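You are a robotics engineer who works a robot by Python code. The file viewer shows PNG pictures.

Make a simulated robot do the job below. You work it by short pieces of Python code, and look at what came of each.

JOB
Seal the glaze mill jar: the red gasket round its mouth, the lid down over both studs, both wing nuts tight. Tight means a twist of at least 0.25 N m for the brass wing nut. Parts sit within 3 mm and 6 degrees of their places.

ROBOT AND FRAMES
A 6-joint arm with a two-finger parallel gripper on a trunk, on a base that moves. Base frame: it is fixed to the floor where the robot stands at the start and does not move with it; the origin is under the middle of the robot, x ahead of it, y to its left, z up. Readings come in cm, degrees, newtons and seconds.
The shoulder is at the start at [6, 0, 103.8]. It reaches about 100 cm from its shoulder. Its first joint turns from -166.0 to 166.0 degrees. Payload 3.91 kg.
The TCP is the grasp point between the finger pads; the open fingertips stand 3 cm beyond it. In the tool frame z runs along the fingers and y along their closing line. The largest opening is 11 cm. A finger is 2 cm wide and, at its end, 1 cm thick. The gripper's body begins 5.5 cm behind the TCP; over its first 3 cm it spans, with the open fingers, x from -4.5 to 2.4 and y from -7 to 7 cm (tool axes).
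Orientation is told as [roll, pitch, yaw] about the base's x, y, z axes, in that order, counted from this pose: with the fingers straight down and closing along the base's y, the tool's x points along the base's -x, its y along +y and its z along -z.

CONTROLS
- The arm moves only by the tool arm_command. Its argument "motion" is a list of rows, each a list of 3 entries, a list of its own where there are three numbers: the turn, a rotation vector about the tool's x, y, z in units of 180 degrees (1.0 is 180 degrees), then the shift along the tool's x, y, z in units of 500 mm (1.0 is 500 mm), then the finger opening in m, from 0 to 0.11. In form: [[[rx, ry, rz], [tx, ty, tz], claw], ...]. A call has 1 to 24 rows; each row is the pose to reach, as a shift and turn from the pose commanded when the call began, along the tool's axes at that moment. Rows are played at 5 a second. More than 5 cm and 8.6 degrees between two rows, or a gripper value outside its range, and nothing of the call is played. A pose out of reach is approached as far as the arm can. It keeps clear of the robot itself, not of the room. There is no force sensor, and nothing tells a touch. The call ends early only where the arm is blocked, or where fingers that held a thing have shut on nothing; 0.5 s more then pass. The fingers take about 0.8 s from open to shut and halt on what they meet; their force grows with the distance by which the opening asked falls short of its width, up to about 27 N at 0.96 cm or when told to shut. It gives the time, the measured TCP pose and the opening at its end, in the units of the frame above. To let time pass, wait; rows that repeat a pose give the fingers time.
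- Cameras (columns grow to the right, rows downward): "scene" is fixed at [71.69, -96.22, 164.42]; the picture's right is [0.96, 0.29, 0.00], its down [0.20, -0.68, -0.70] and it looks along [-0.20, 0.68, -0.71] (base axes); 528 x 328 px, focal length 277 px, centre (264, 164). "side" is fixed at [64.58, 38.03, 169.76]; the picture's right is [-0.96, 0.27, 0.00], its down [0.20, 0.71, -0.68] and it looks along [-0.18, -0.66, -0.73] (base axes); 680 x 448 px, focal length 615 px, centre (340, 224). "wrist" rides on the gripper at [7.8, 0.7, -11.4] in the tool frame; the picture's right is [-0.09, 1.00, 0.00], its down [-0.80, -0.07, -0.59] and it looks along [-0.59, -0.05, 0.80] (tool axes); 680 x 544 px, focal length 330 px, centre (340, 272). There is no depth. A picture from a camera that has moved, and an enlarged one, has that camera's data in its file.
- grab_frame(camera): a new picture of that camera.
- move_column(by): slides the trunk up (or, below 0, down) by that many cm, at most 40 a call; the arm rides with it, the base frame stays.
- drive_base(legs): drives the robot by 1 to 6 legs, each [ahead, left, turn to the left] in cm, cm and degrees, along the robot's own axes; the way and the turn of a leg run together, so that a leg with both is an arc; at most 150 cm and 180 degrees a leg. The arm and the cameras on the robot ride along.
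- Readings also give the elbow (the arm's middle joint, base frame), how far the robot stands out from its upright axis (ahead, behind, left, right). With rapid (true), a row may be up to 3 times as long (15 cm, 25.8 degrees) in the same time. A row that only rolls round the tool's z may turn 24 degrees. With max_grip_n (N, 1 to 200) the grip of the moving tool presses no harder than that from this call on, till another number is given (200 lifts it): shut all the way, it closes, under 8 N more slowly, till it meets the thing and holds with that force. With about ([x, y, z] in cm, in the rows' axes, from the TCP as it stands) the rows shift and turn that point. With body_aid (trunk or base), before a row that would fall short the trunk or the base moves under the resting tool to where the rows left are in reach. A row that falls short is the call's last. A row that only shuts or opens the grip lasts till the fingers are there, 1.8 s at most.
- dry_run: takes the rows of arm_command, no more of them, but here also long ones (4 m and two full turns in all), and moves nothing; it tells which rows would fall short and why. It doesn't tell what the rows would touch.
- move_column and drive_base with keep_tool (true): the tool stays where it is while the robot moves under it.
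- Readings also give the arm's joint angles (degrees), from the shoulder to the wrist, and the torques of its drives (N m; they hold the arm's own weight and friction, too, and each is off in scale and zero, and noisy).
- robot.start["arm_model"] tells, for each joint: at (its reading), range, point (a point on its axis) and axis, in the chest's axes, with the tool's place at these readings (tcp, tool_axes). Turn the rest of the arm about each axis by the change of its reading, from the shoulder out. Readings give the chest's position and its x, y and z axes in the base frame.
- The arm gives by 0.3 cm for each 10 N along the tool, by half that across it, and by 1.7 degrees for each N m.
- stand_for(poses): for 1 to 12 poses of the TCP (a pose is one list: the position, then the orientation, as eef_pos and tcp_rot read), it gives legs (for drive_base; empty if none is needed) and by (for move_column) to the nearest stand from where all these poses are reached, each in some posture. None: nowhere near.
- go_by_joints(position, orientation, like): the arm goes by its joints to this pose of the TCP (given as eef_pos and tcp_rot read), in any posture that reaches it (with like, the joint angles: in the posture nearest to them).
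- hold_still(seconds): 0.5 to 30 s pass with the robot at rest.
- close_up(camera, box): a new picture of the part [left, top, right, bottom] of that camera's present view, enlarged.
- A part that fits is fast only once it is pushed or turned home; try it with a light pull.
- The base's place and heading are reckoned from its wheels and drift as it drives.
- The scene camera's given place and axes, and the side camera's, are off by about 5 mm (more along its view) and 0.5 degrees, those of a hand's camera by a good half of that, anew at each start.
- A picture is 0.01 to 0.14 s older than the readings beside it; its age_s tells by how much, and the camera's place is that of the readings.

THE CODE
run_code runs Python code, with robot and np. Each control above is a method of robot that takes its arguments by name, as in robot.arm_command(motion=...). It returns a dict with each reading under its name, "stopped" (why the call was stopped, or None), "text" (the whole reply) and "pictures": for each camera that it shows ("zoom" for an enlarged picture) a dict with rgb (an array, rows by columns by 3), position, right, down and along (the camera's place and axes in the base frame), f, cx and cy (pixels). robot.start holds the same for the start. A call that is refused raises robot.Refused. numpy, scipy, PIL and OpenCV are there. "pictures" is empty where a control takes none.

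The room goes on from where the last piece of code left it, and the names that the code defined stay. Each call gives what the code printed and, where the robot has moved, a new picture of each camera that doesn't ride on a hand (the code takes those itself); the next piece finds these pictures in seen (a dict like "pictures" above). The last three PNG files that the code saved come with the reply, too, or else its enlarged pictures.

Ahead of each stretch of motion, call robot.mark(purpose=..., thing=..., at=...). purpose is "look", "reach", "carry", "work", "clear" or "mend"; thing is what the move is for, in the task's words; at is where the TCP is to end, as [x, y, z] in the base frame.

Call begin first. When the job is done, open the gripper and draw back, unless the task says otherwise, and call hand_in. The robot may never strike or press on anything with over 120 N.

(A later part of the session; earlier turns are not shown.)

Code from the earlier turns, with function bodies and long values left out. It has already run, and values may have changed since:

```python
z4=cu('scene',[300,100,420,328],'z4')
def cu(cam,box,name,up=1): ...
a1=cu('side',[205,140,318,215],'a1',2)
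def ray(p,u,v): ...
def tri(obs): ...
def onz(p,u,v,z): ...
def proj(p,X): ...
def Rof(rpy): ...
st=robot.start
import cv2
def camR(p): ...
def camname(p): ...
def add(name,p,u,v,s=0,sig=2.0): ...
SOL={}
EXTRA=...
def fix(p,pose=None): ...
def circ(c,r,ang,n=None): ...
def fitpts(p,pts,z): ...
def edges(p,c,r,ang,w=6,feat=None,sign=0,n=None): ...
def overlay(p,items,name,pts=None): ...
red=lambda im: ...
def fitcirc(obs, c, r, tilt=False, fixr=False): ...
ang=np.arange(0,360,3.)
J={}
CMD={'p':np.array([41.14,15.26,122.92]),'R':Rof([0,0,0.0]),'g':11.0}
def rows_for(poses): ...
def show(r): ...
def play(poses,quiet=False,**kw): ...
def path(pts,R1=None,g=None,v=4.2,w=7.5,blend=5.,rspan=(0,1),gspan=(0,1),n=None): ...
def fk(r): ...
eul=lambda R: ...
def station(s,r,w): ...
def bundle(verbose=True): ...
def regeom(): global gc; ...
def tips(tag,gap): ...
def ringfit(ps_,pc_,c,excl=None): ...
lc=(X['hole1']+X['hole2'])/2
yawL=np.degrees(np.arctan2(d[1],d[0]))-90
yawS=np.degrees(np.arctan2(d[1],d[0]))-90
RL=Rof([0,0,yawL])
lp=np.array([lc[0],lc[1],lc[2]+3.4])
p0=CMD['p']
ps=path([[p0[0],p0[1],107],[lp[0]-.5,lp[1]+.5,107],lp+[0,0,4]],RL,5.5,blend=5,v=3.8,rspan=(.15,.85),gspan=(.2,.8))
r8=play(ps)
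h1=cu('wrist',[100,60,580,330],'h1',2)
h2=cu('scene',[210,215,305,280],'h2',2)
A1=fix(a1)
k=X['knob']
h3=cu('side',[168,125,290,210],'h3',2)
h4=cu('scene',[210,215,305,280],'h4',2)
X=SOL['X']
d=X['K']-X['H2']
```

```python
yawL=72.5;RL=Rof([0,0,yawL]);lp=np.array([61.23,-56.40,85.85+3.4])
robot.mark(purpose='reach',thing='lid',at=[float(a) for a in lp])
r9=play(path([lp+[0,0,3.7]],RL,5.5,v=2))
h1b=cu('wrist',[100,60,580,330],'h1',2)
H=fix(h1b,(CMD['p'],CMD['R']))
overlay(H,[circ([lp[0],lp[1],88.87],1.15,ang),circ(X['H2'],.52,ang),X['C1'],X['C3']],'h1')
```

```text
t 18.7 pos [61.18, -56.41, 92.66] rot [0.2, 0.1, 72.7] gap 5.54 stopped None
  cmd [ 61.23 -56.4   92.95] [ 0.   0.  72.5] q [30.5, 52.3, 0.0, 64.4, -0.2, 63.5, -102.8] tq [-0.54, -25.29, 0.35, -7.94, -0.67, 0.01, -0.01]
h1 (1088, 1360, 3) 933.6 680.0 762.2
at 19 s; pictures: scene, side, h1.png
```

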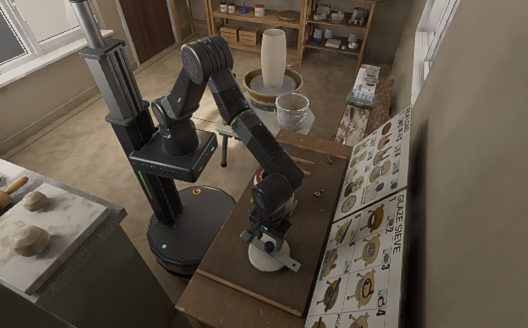

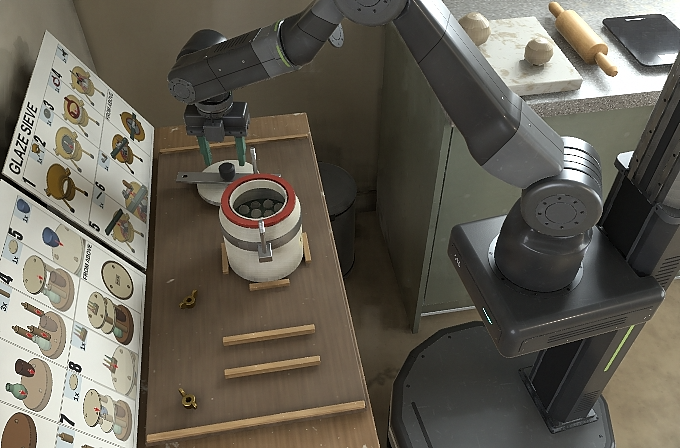

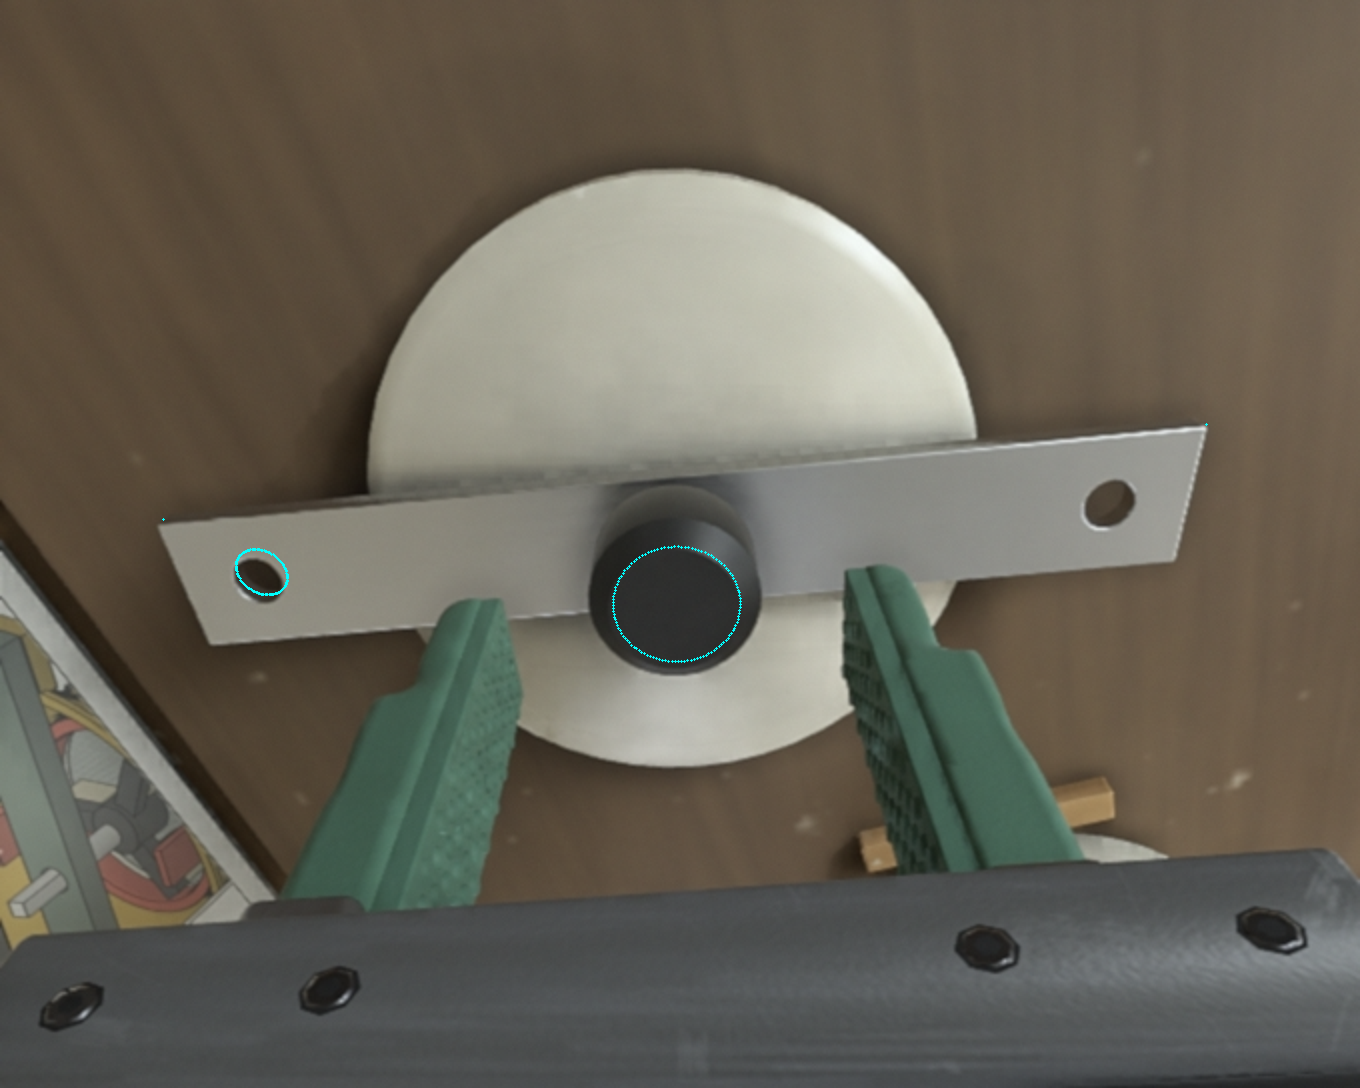

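```python
station(9,r9,h1b)
add('H2',h1b,260,579,9);add('C1',h1b,1207,427,9);add('C3',h1b,159,526,9);add('C4',h1b,211,645,9);add('K',h1b,677,605,9)
ps=path([lp],g=4.6,v=1.4)+[(lp,RL,4.6),(lp,RL,0.)]
r10=play(ps,max_grip_n=200)
i1=cu('wrist',[100,100,580,370],'i1',2)
i2=cu('side',[168,125,290,210],'i2',2)
```

```text
read [ 61.18 -56.41  92.66] [ 0.2  0.1 72.7]
fk [ 61.238 -56.38   92.833] [ 0.332  0.066 72.668]
cam [ 61.225 -56.299  92.898] [ 0.432  0.055 72.617]
t 20.6 pos [61.29, -56.45, 89.22] rot [0.0, -0.1, 72.7] gap 3.15 stopped None
  cmd [ 61.23 -56.4   89.25] [ 0.   0.  72.5] q [30.6, 55.2, 0.0, 65.6, 0.1, 59.2, -103.1] tq [-0.88, -26.32, 0.07, -8.05, -0.84, -0.52, -0.06]
i1 (1088, 1360, 3) 933.6 680.0 648.8
i2 (896, 1360, 3) 6487.4 1850.0 1043.6
at 21 s; pictures: scene, side, i1.png, i2.png
```

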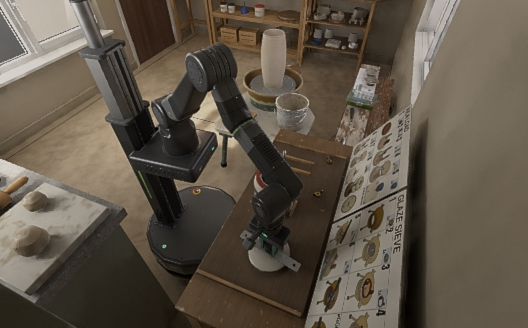

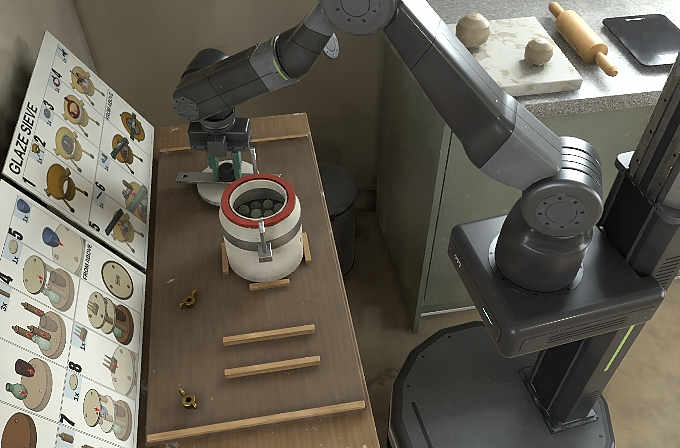

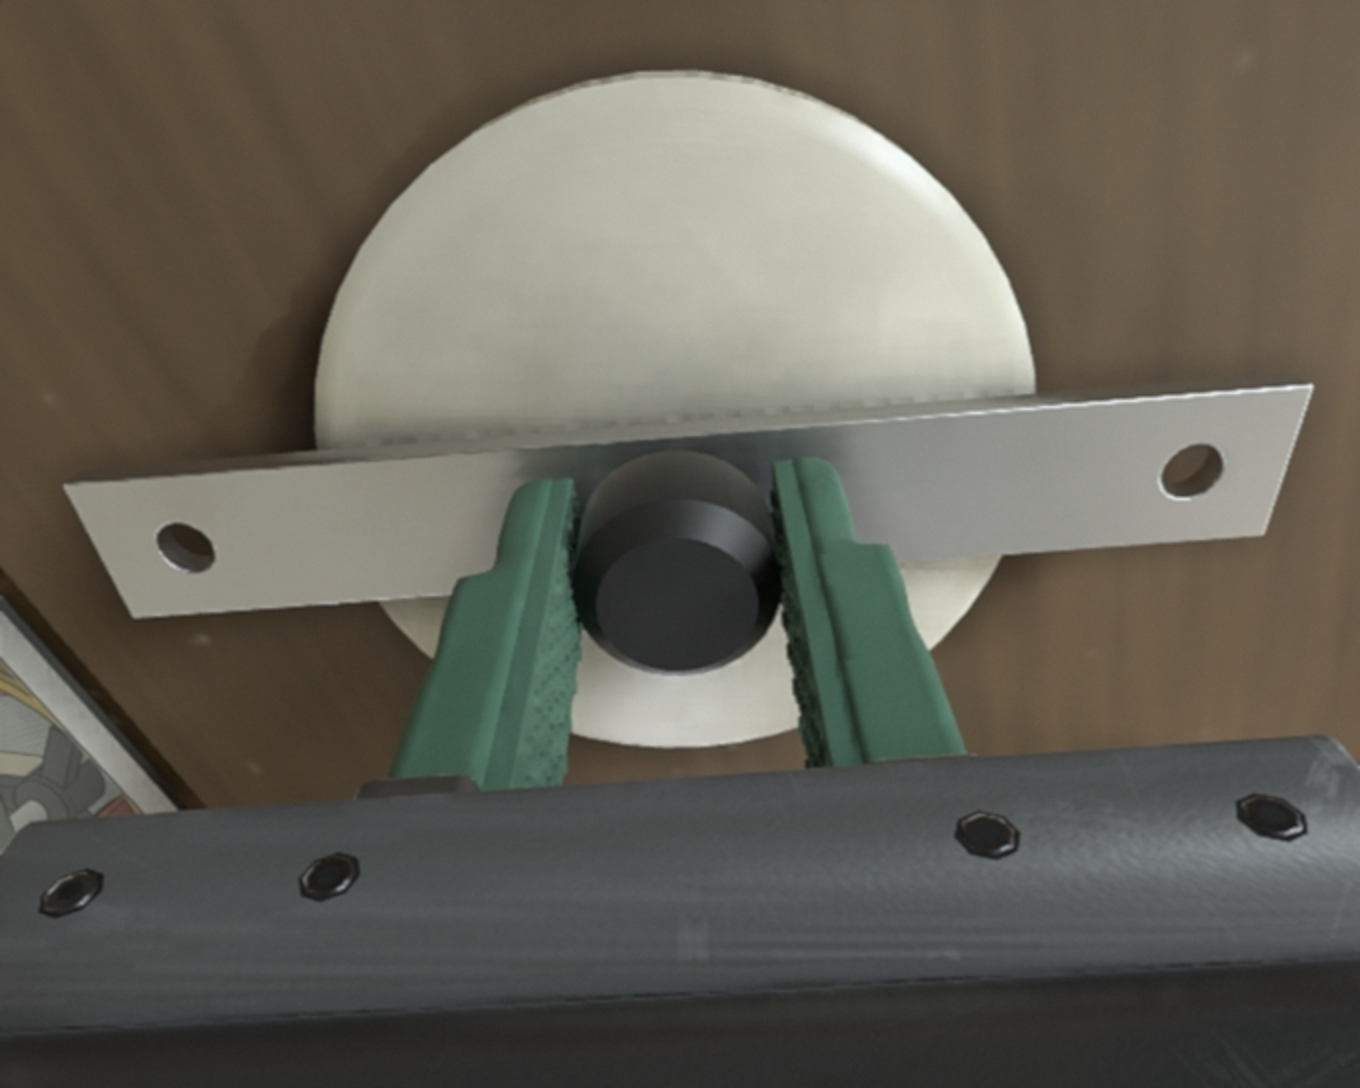

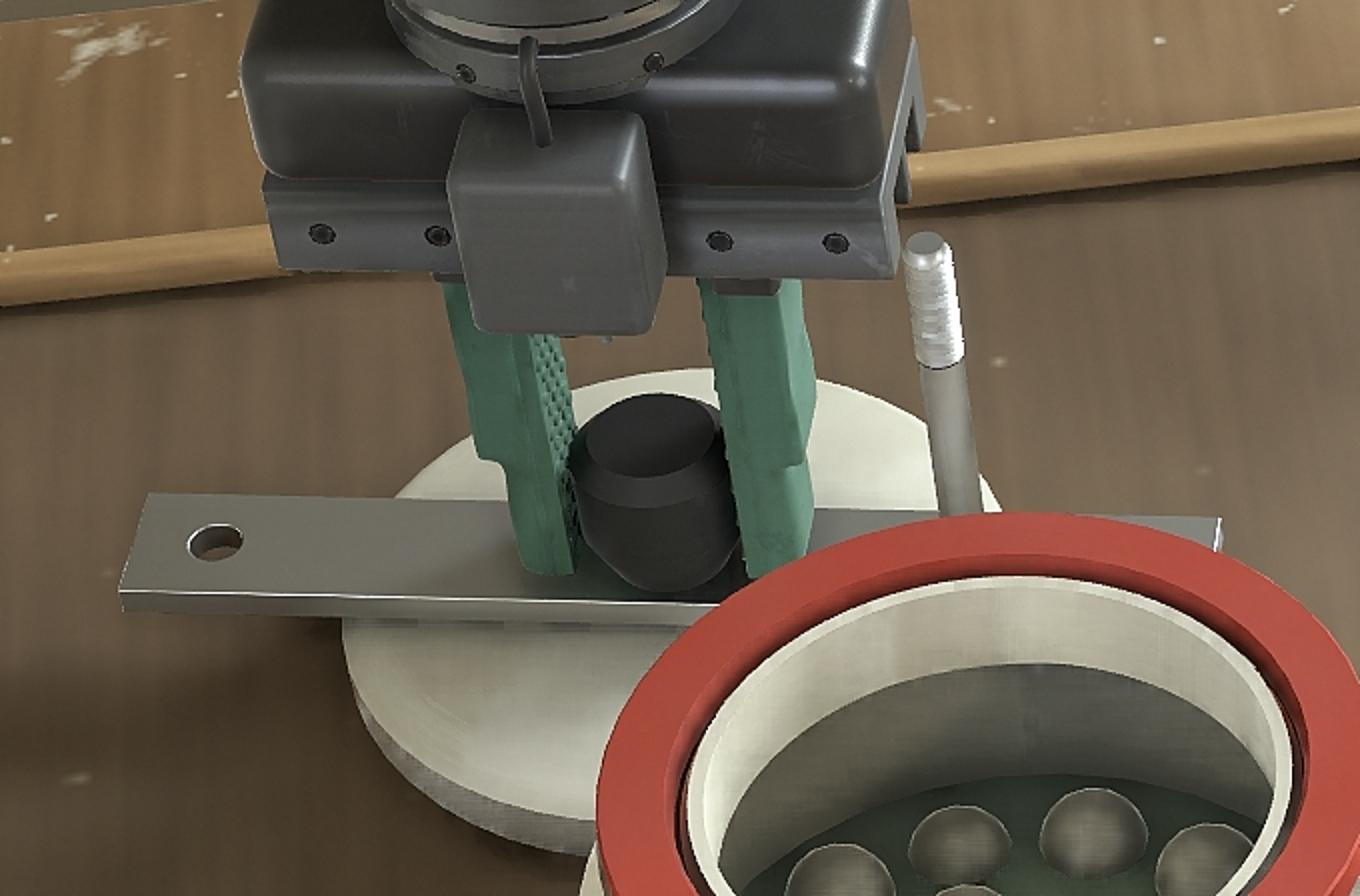

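```python
station(10,r10,i1)
add('H2',i1,186,548,10);add('C1',i1,1312,385,10);add('C3',i1,65,487,10);add('C4',i1,134,617,10);add('K',i1,678,605,10)
add('H1',i1,1191,471,10);add('H1',h1b,1109,504,9)
EXTRA.append(lambda X:(X['H1'][2]-X['H2'][2])/.02)
tips('x',3.15);add('x+-',i1,573,479,10);add('x++',i1,776,462,10);add('x--',i2,573,574,10,3)
bundle(False);regeom();X=SOL['X']
print(SOL['x'][:18].reshape(3,6))
pS,RS=SOL['S'][10];print(pS,eul(RS),[RS.T@(X[k]-pS) for k in('H1','H2','K')],np.linalg.norm(X['H1']-X['H2']),np.linalg.norm(X['studA']-X['studB']))
sc=(X['studA']+X['studB'])/2;d=X['studA']-X['studB'];yawS=np.degrees(np.arctan2(d[1],d[0]))-90;print(sc,yawS)
RJ=Rof([0,0,yawS])
robot.mark(purpose='carry',thing='lid',at=[float(sc[0]),float(sc[1]),102.7])
ps=path([[lp[0],lp[1],110.3],[sc[0],sc[1],110.3],[sc[0],sc[1],106.1]],RJ,blend=4,v=3,w=7.8,rspan=(.38,.9))
print(len(ps))
for p,R_,_ in ps: print(p,eul(R_)[2].round(1))
r11=play(ps)
j1=cu('wrist',[100,100,580,370],'j1',2)
j2=cu('side',[215,170,315,256],'j2',2)
j3=cu('scene',[235,160,307,205],'j3',2)
```

```text
read [ 61.29 -56.45  89.22] [ 0.  -0.1 72.7]
fk [ 61.177 -56.375  89.128] [ 0.061 -0.153 72.727]
cam [ 61.15  -56.218  89.28 ] [ 0.211 -0.16  72.69 ]
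lipin [ 57.531 -36.688  97.424   4.533   0.     -0.   ] 0.007403763079840253
shoulder [ 57.53  -36.688  96.927   6.293   0.      0.   ] 0.008515964245269014
gasket [ 60.979 -15.587  85.061   6.184   0.      0.   ] 0.008901046106015276
[[-0.168 -0.159  0.232  0.005  0.108  0.26 ]
 [-0.516 -0.133  0.067  0.171  0.044  0.149]
 [-0.103 -0.031  0.056 -0.206  0.371  0.257]]
[ 61.223 -56.351  89.204] [ 0.087 -0.139 72.766] [array([0.028, 8.756, 3.348]), array([ 0.098, -8.773,  3.322]), array([ 0.069, -0.017,  0.377])] 17.528578241694103 17.604161853653427
[ 57.526 -36.713 101.255] -5.854340289350745
22
[ 61.23  -56.4    89.962] 72.5
[ 61.23  -56.4    91.386] 72.5
[ 61.23  -56.4    93.522] 72.5
[ 61.23  -56.4    95.657] 72.5
[ 61.23  -56.4    97.793] 72.5
[ 61.23  -56.4    99.929] 72.5
[ 61.23  -56.4   102.065] 72.5
[ 61.23  -56.4   104.201] 72.5
[ 61.23  -56.399 106.336] 69.5
[ 61.156 -56.006 108.417] 62.0
[ 60.883 -54.558 109.895] 54.4
[ 60.499 -52.514 110.298] 46.9
[ 60.104 -50.415 110.3  ] 39.4
[ 59.709 -48.316 110.3  ] 31.8
[ 59.314 -46.217 110.3  ] 24.3
[ 58.919 -44.118 110.3  ] 16.7
[ 58.524 -42.019 110.3  ] 9.2
[ 58.13  -39.921 110.278] 1.7
[ 57.745 -37.874 109.858] -5.9
[ 57.526 -36.715 108.236] -5.9
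[ 57.526 -36.713 106.812] -5.9
[ 57.526 -36.713 106.1  ] -5.9
t 25.4 pos [57.56, -36.62, 106.08] rot [0.1, 0.1, -5.8] gap 3.15 stopped None
  cmd [ 57.526 -36.713 106.1  ] [ 0.     0.    -5.854] q [12.6, 28.4, 0.0, 82.2, -0.1, 69.4, -6.5] tq [-0.78, -20.57, 0.16, -10.64, -1.27, -0.04, 0.05]
j1 (1088, 1360, 3) 933.6 680.0 648.8
j2 (896, 1360, 3) 6412.0 1461.4 562.6
j3 (656, 1056, 3) 4038.8 426.0 58.4
at 25 s; pictures: scene, side, j1.png, j2.png, j3.png
```

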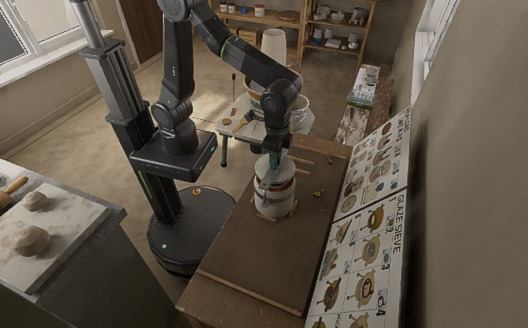

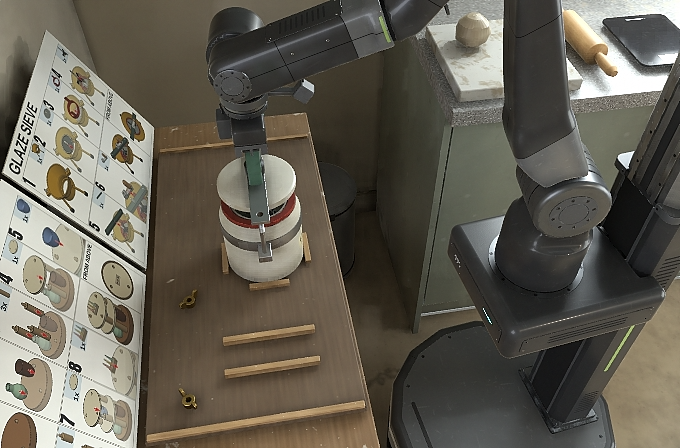

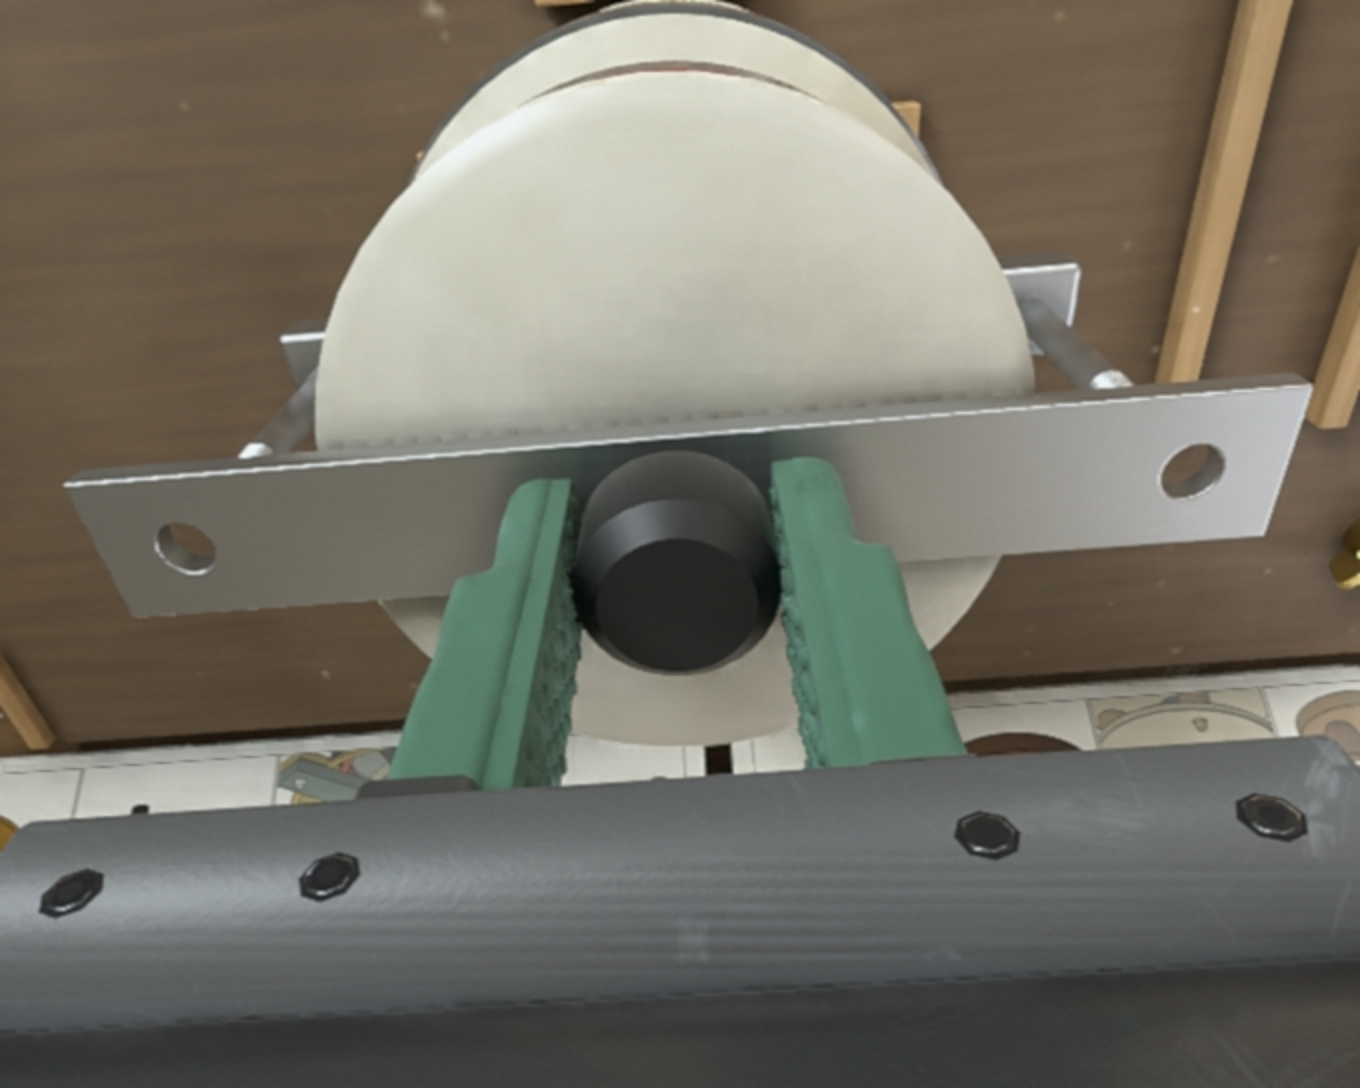

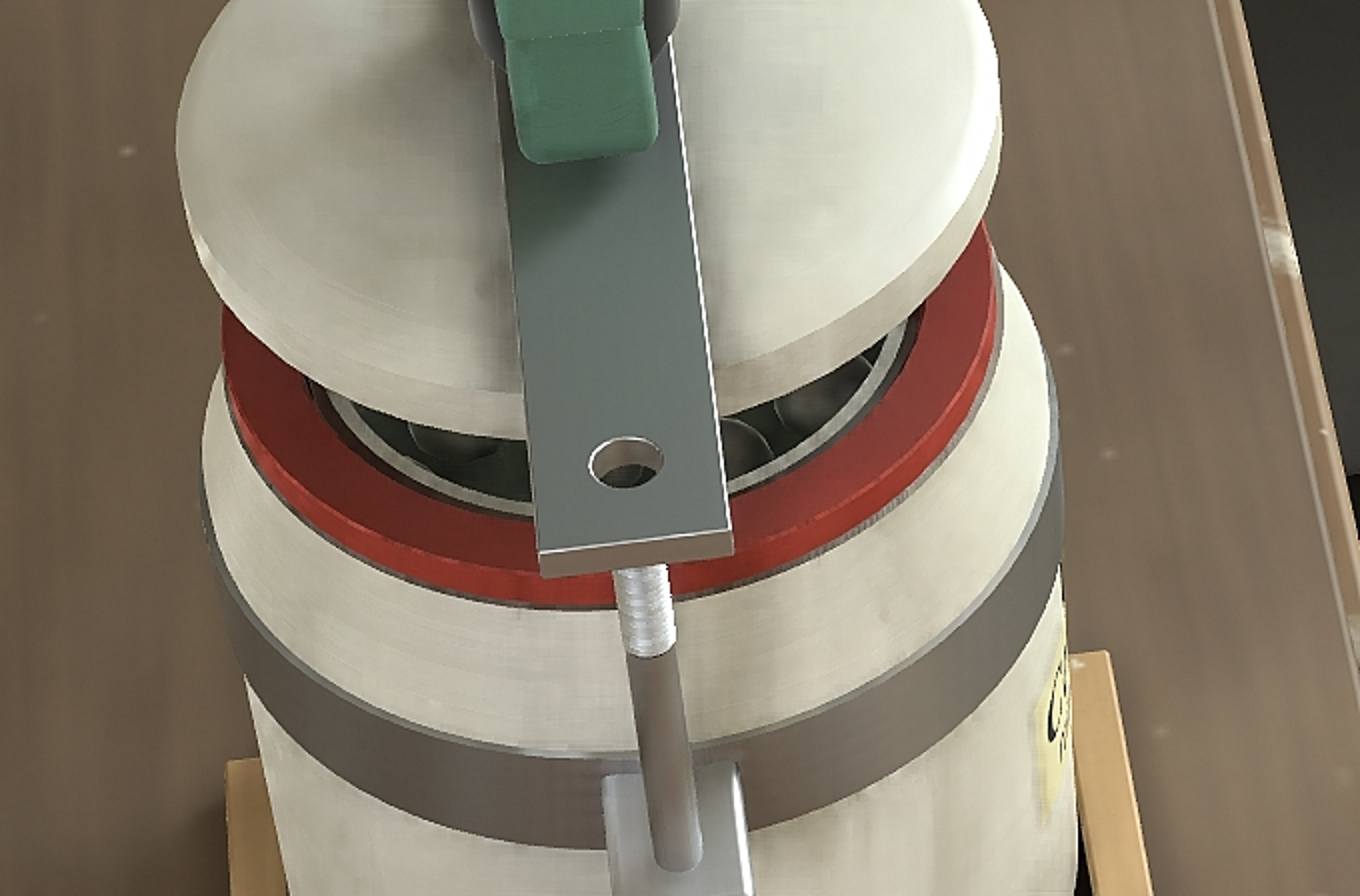

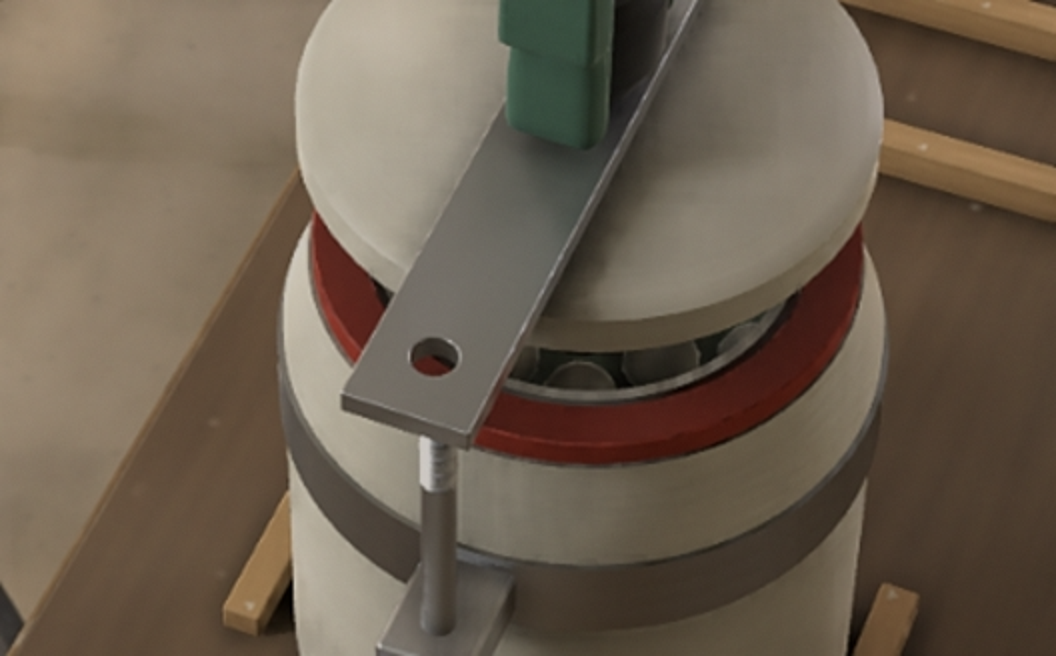

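```python
J2,J3=fix(j2),fix(j3)
for z in (102.5,102.6,102.7,102.8):
    hA=onz(J2,626,461.5,z);hB=onz(J3,435.5,356.5,z)
    print(z,hA-X['studA'],hB-X['studB'],np.linalg.norm(hA-hB))
print(fitpts(J2,[(176,145),(200,250),(1001,130)],101.4),fitpts(J3,[(295,100),(884,125),(620,322)],101.7))
# has the jar moved? stud thread ends
overlay(J2,[circ(X['studA']-[0,0,2.4],.4,ang[::4]),circ(X['studA']-[0,0,7],.4,ang[::4]),circ(J['shoulder'][:3],6.293,ang)],'o1')
overlay(J3,[circ(X['studB']-[0,0,2.4],.4,ang[::8]),circ(X['studB']-[0,0,7],.4,ang[::8]),circ(J['shoulder'][:3],6.293,ang)],'o2')
```

```text
102.5 [-0.04  -0.196  1.242] [-0.126  0.226  1.248] 17.19421392250095
102.6 [-0.032 -0.098  1.342] [-0.102  0.143  1.348] 17.371823535764594
102.7 [-0.024  0.     1.442] [-0.078  0.061  1.448] 17.549503718792838
102.8 [-0.015  0.098  1.542] [-0.054 -0.021  1.548] 17.727252349624326
(array([ 57.452, -36.759]), np.float64(6.438), np.float64(0.0)) (array([ 57.454, -36.624]), np.float64(6.398), np.float64(0.0))
at 25 s; pictures: o1.png, o2.png
```

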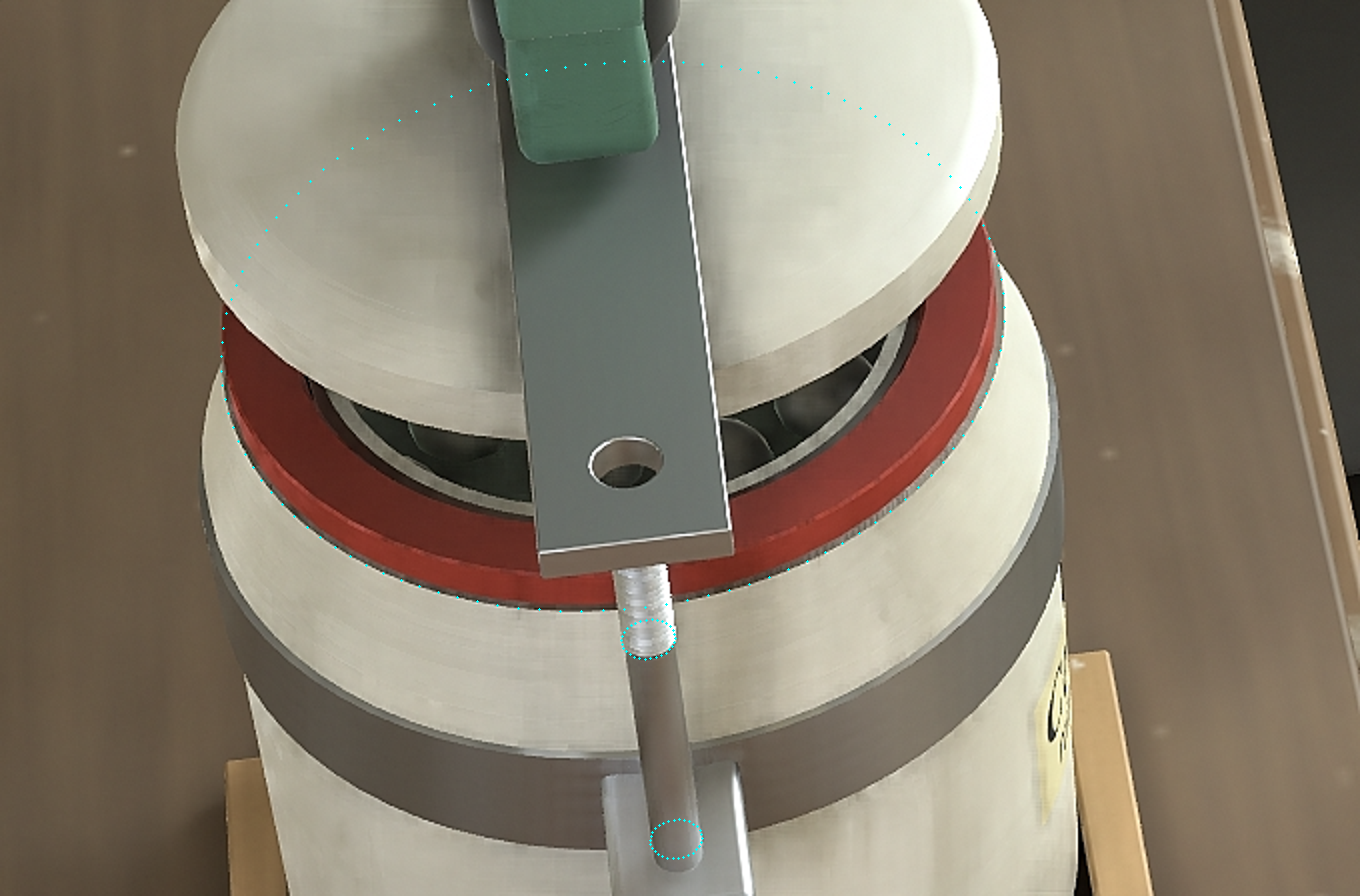

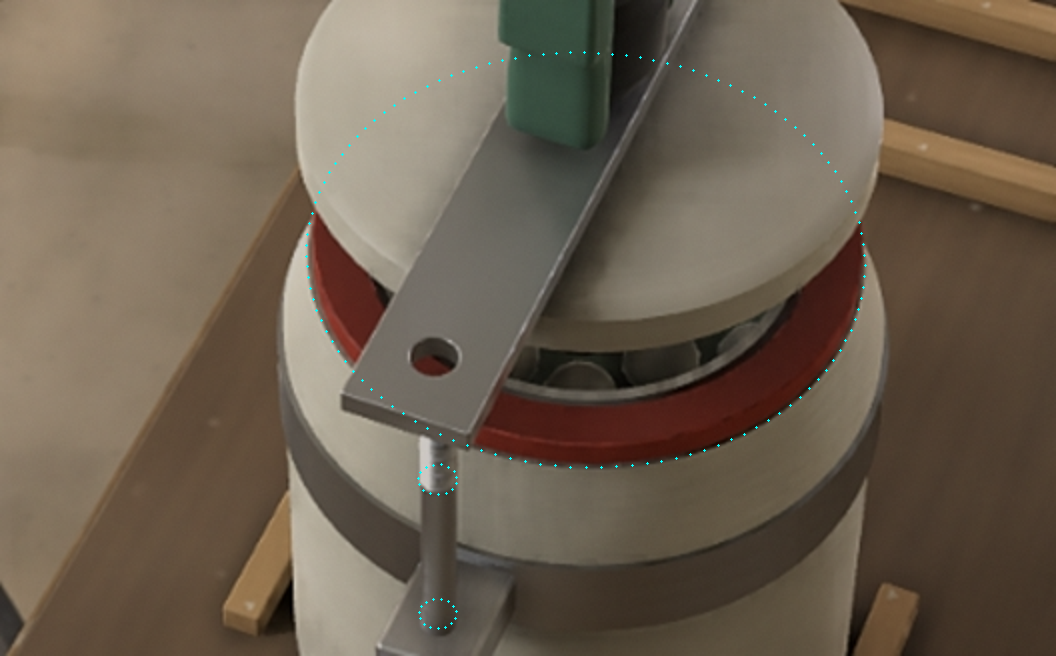

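```python
tp=CMD['p']+[0.03,-0.03,-3.3]
r12=play(path([tp],v=.6))
j1=cu('wrist',[100,100,580,370],'j1',2)
j2=cu('side',[215,170,315,256],'j2',2)
j3=cu('scene',[235,160,307,205],'j3',2)
```

```text
t 27.3 pos [57.72, -36.87, 102.91] rot [0.0, 0.0, -5.9] gap 3.15 stopped None
  cmd [ 57.556 -36.743 102.8  ] [ 0.     0.    -5.854] q [12.7, 30.7, 0.0, 84.5, 0.0, 64.7, -6.6] tq [-0.88, -18.25, -0.09, -8.74, -1.03, -0.1, 0.09]
j1 (1088, 1360, 3) 933.6 680.0 648.8
j2 (896, 1360, 3) 6412.0 1461.4 562.6
j3 (656, 1056, 3) 4038.8 426.0 58.4
at 27 s; pictures: scene, side, j1.png, j2.png, j3.png
```

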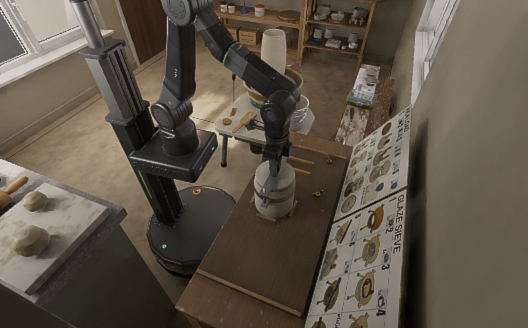

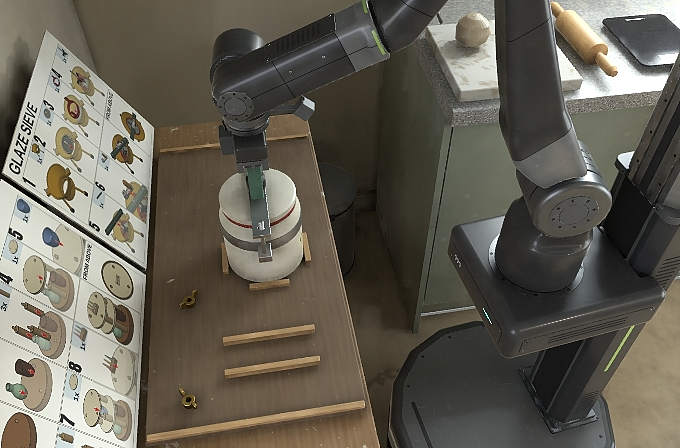

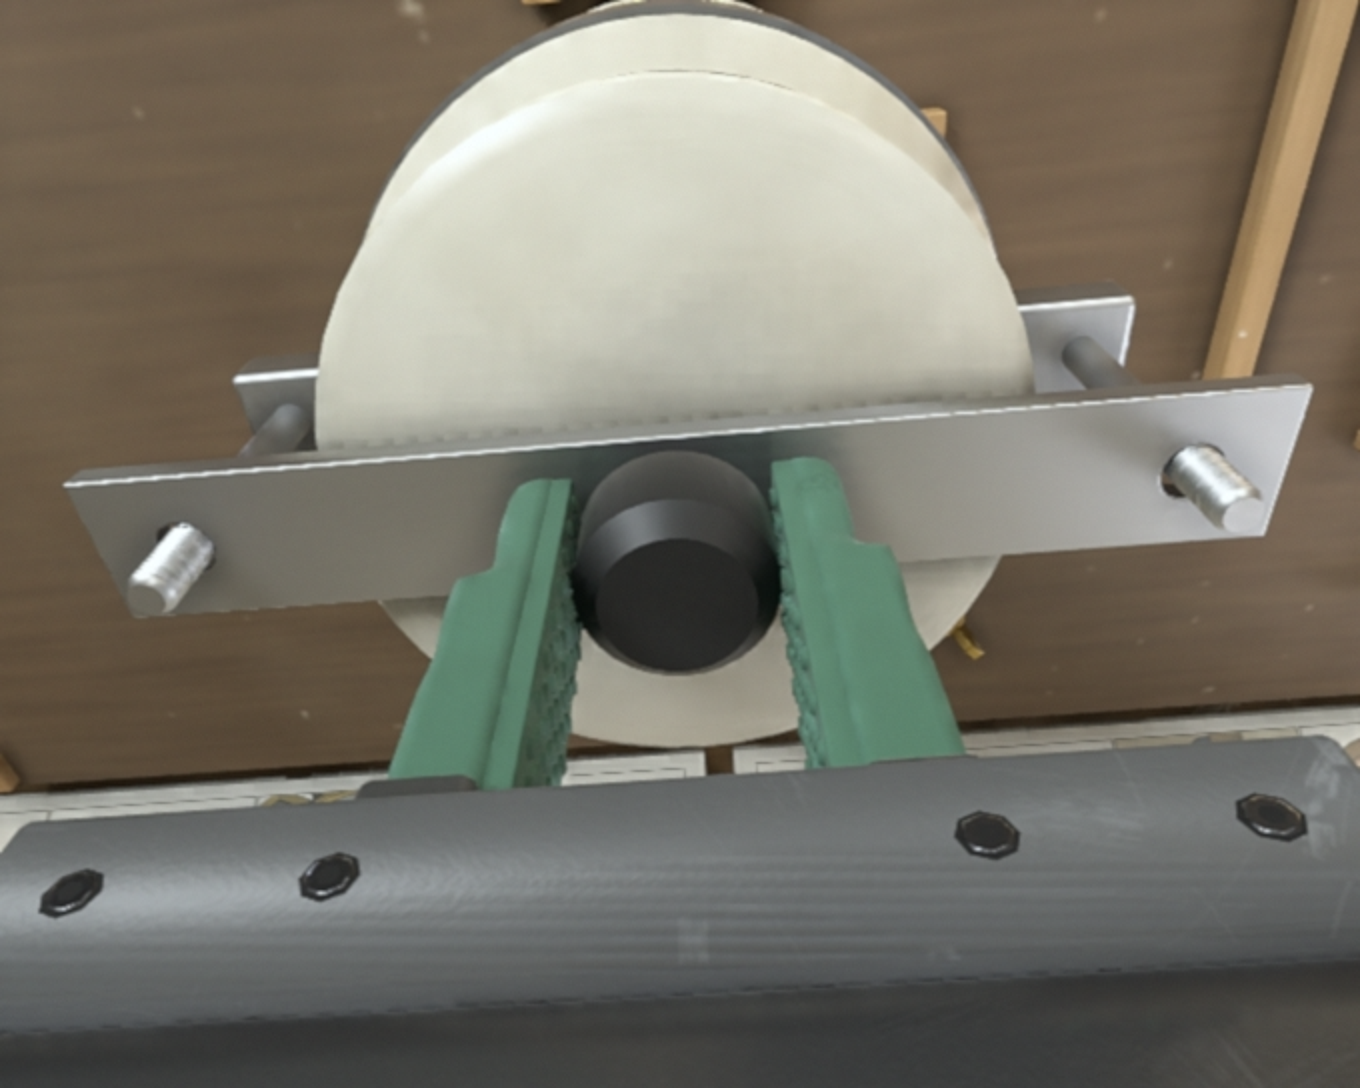

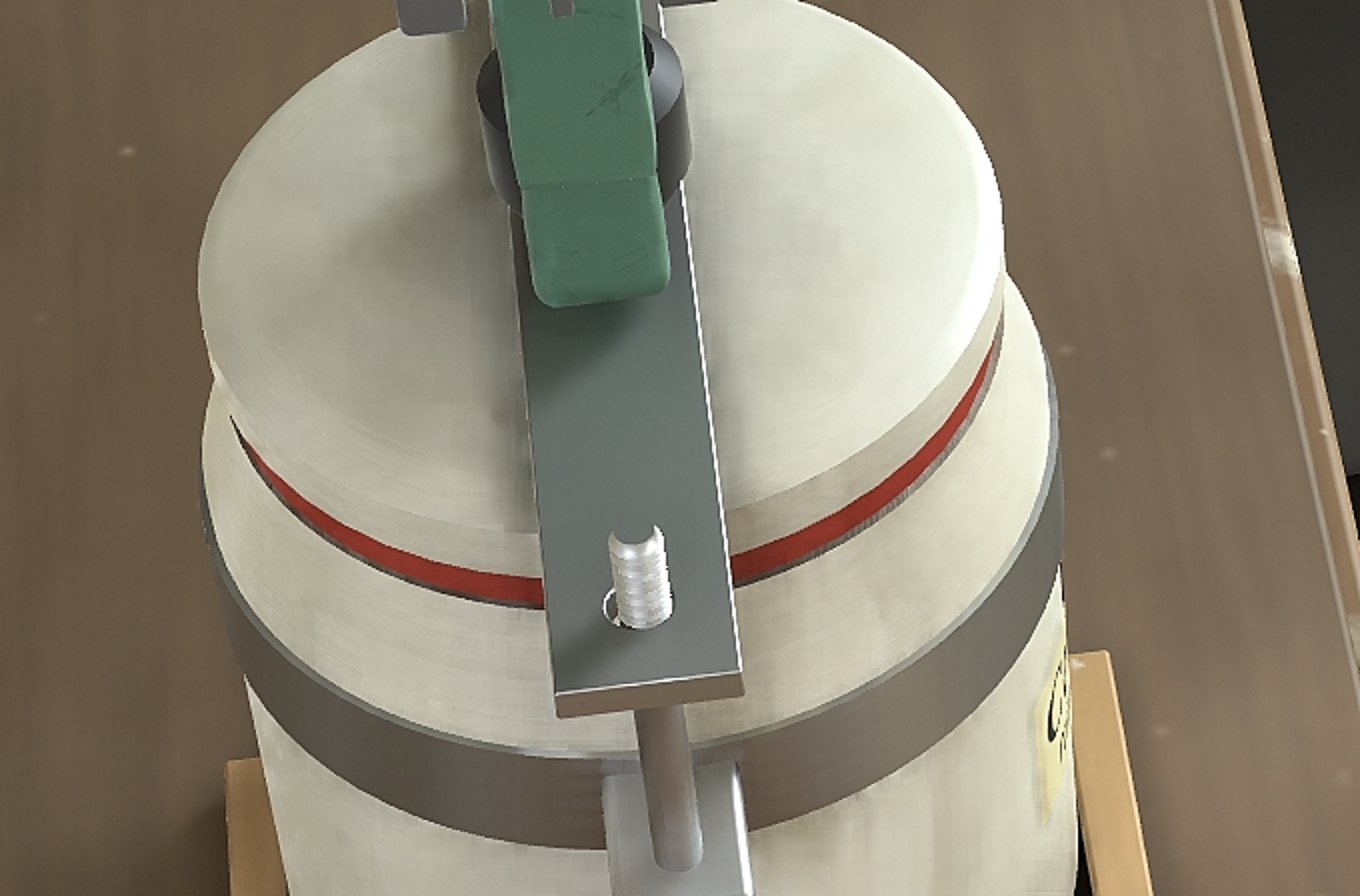

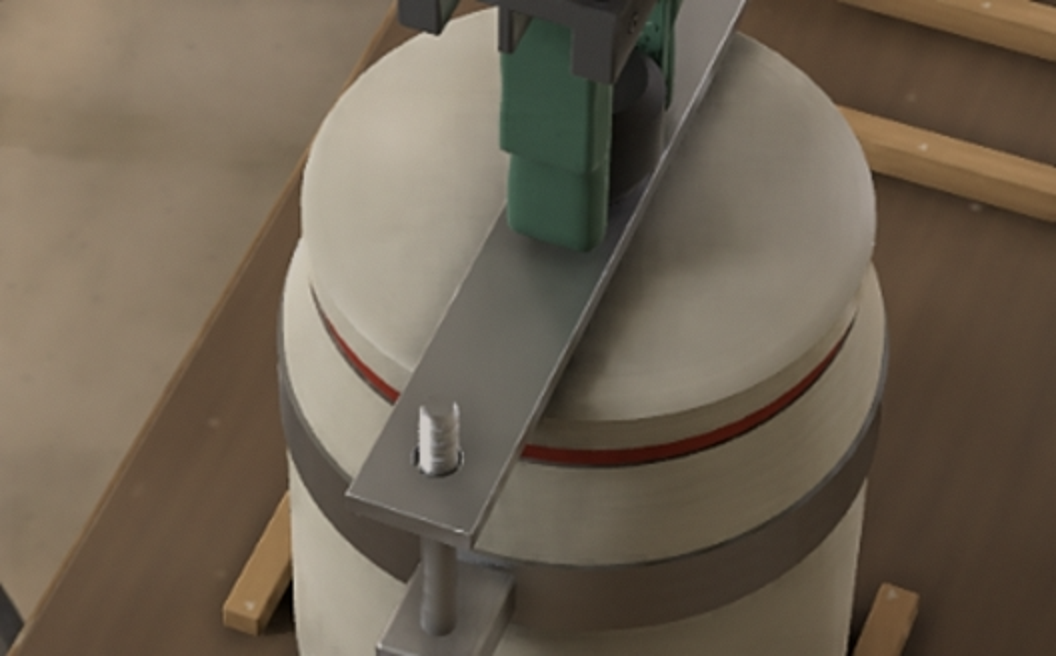

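```python
station(12,r12,j1)
add('studA',j1,1241,515,12);add('studB',j1,147,600,12);add('spot2',j1,1242,334,12)
add('Da',j1,1310,386,12);add('Da',j2,741,670);add('Db',j1,1264,536,12);add('Db',j2,554,693)
add('Dc',j1,65,487,12);add('Dc',j3,347,495);add('Dd',j1,134,617,12);add('Dd',j3,471,535)
robot.mark(purpose='work',thing='lid',at=[float(a) for a in CMD['p']+[0,0,-.4]])
tp=CMD['p']+[-0.05,0.04,-.42]
r13=play(path([tp],v=.2))
k2=cu('side',[215,170,315,256],'k2',2)
k3=cu('scene',[235,160,307,205],'k3',2)
def shift(a,b,box):
    x0,y0,x1,y1=box
    T=a['rgb'][y0:y1,x0:x1];m=30
    S_=b['rgb'][y0-m:y1+m,x0-m:x1+m]
    R_=cv2.matchTemplate(S_,T,cv2.TM_CCOEFF_NORMED);_,mx,_,(u,v)=cv2.minMaxLoc(R_)
    f=lambda a,b,c:0.5*(a-c)/(a-2*b+c)
    try: return round(float(u-m+f(*R_[v,u-1:u+2])),2),round(float(v-m+f(*R_[v-1:v+2,u])),2),round(mx,3)
    except Exception: return u-m,v-m,mx
print(shift(j2,k2,(560,660,630,712)),shift(j2,k2,(500,200,700,330)),shift(j3,k3,(490,150,620,270)))
bundle(False);X=SOL['X'];print([(k,X[k]) for k in('studA','studB','Da','Db','Dc','Dd','nut1','nut2','tab1')],SOL['S'][12][0])
```

```text
read [ 57.72 -36.87 102.91] [ 0.   0.  -5.9]
fk [ 57.596 -36.754 102.995] [ 0.031 -0.045 -5.817]
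cam [ 57.687 -36.65  103.003] [ 0.165 -0.182 -5.899]
t 28.3 pos [57.72, -36.86, 102.91] rot [0.0, 0.0, -5.9] gap 3.15 stopped None
  cmd [ 57.506 -36.703 102.38 ] [ 0.     0.    -5.854] q [12.7, 30.7, 0.0, 84.5, 0.0, 64.7, -6.6] tq [-1.4, -13.12, 0.11, -4.98, 0.3, 0.32, -0.04]
k2 (896, 1360, 3) 6412.0 1461.4 562.6
k3 (656, 1056, 3) 4038.8 426.0 58.4
(2.64, -0.04, 0.992) (0.02, -0.01, 0.997) (0.01, -0.04, 0.999)
[('studA', array([ 58.441, -27.965, 101.259])), ('studB', array([ 56.647, -45.464, 101.254])), ('Da', array([ 57.304, -26.312,  99.601])), ('Db', array([ 60.048, -26.567,  99.642])), ('Dc', array([ 55.125, -46.935,  99.586])), ('Dd', array([ 57.839, -47.216,  99.582])), ('nut1', array([ 72.232, -29.071,  84.41 ])), ('nut2', array([ 74.279, -10.564,  84.411])), ('tab1', array([ 70.92 , -10.418,  83.195]))] [ 57.603 -36.745 102.972]
at 28 s; pictures: scene, side, k2.png, k3.png
```

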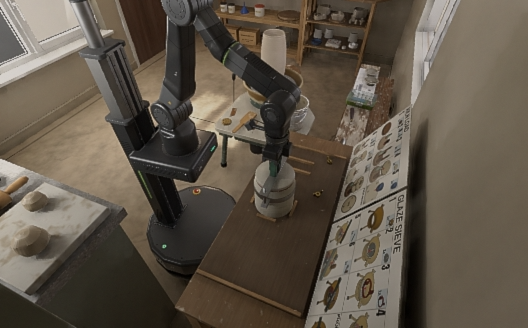

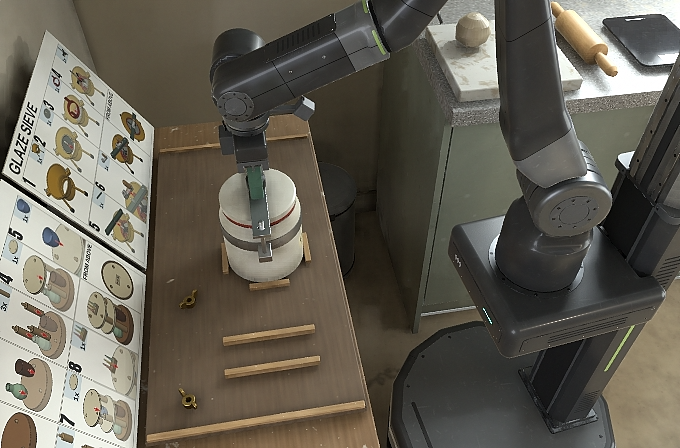

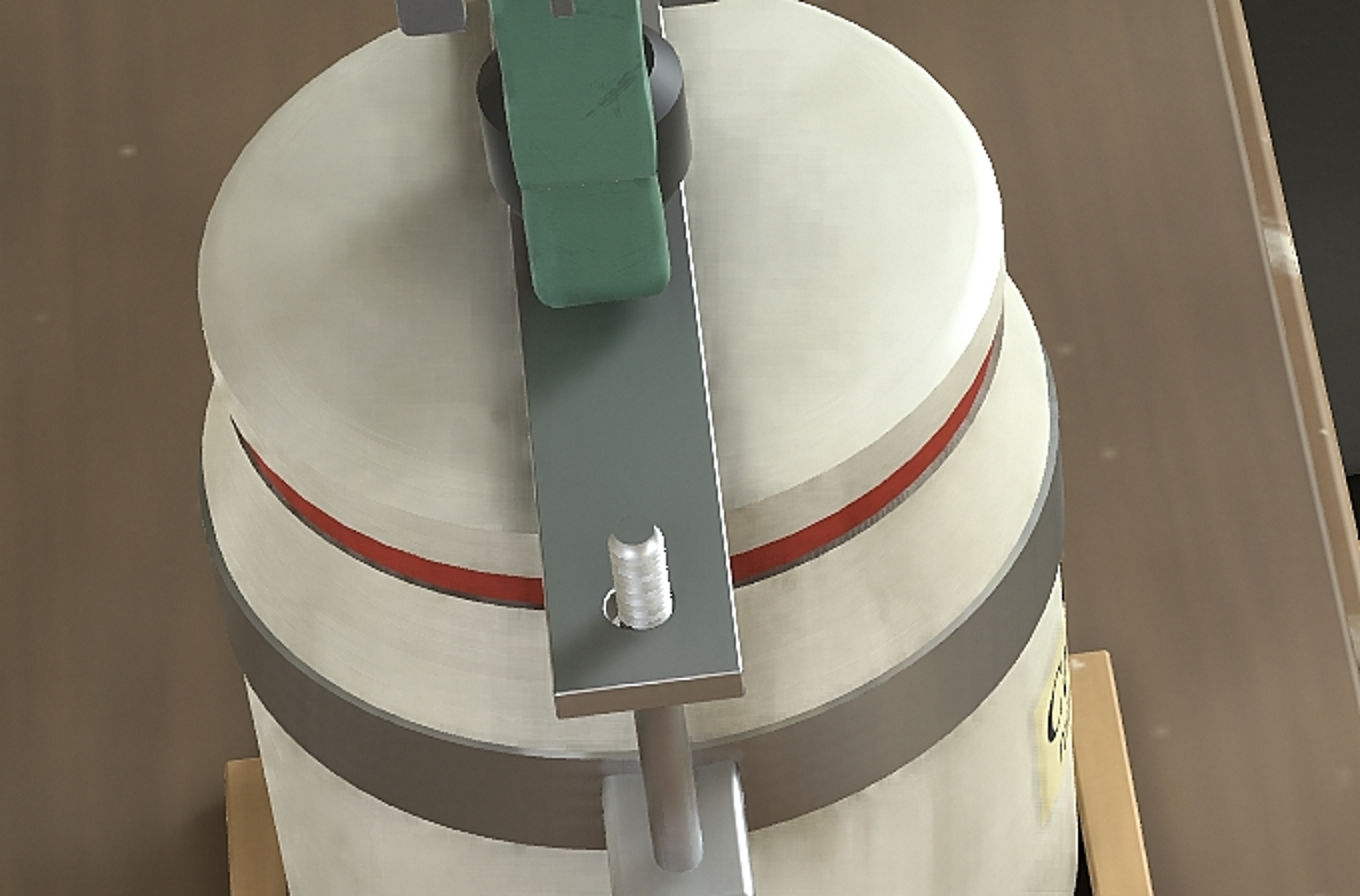

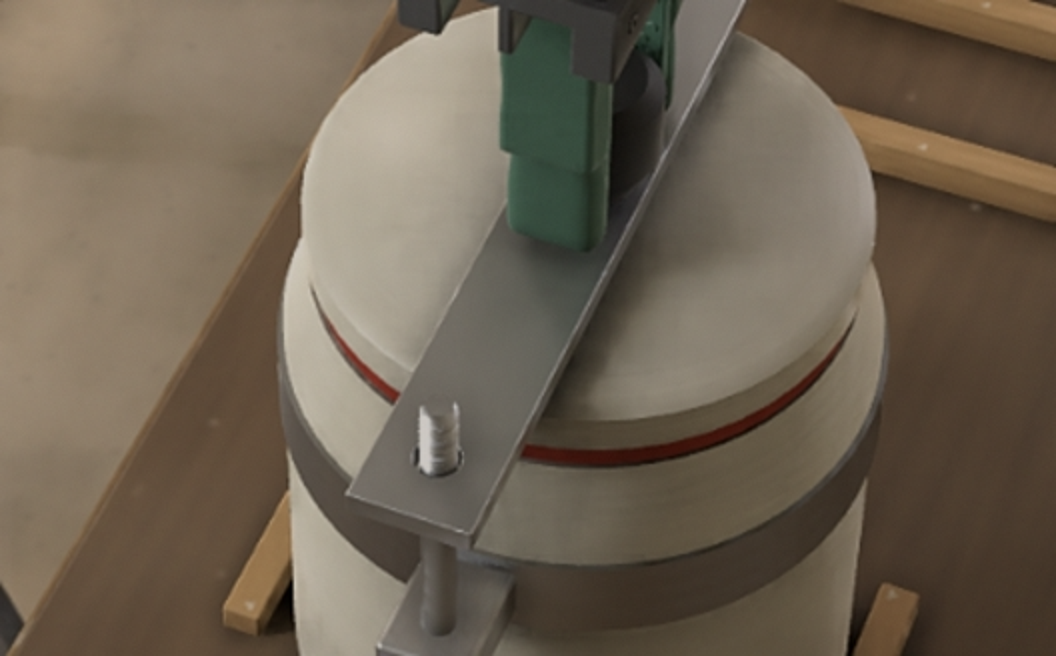

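```python
l1=cu('side',[230,70,343,145],'l1',2)
l2=cu('scene',[225,105,313,160],'l2',2)
S0=fix(st['pictures']['side']);C0=fix(st['pictures']['scene']);Z4=fix(z4)
print('poster top mid',tri([(S0,0,175),(Z4,354,127)]))
print('poster bottom mid',tri([(S0,146,271),(Z4,251,174)]))
print('poster bottom',onz(S0,154,128,83),onz(S0,140,440,83))
K2=fix(k2);c=np.array([57.58,-36.76,0])
overlay(K2,[circ(c+[0,0,97.58],6.38,ang),circ(c+[0,0,98.58],6.38,ang)],'o1')
```

```text
l1 (896, 1360, 3) 7352.4 1319.2 1839.8
l2 (656, 1056, 3) 3304.4 468.4 703.8
poster top mid (array([ 94.368, -40.729, 108.361]), [array([-0.08, -0.  , -0.04]), array([0.08, 0.  , 0.04])])
poster bottom mid (array([ 79.47 , -38.484,  83.346]), [array([0.38, 0.02, 0.05]), array([-0.38, -0.02, -0.05])])
poster bottom [ 74.863 -80.599  83.   ] [81.913 -6.862 83.   ]
at 28 s; pictures: l1.png, l2.png, o1.png
```

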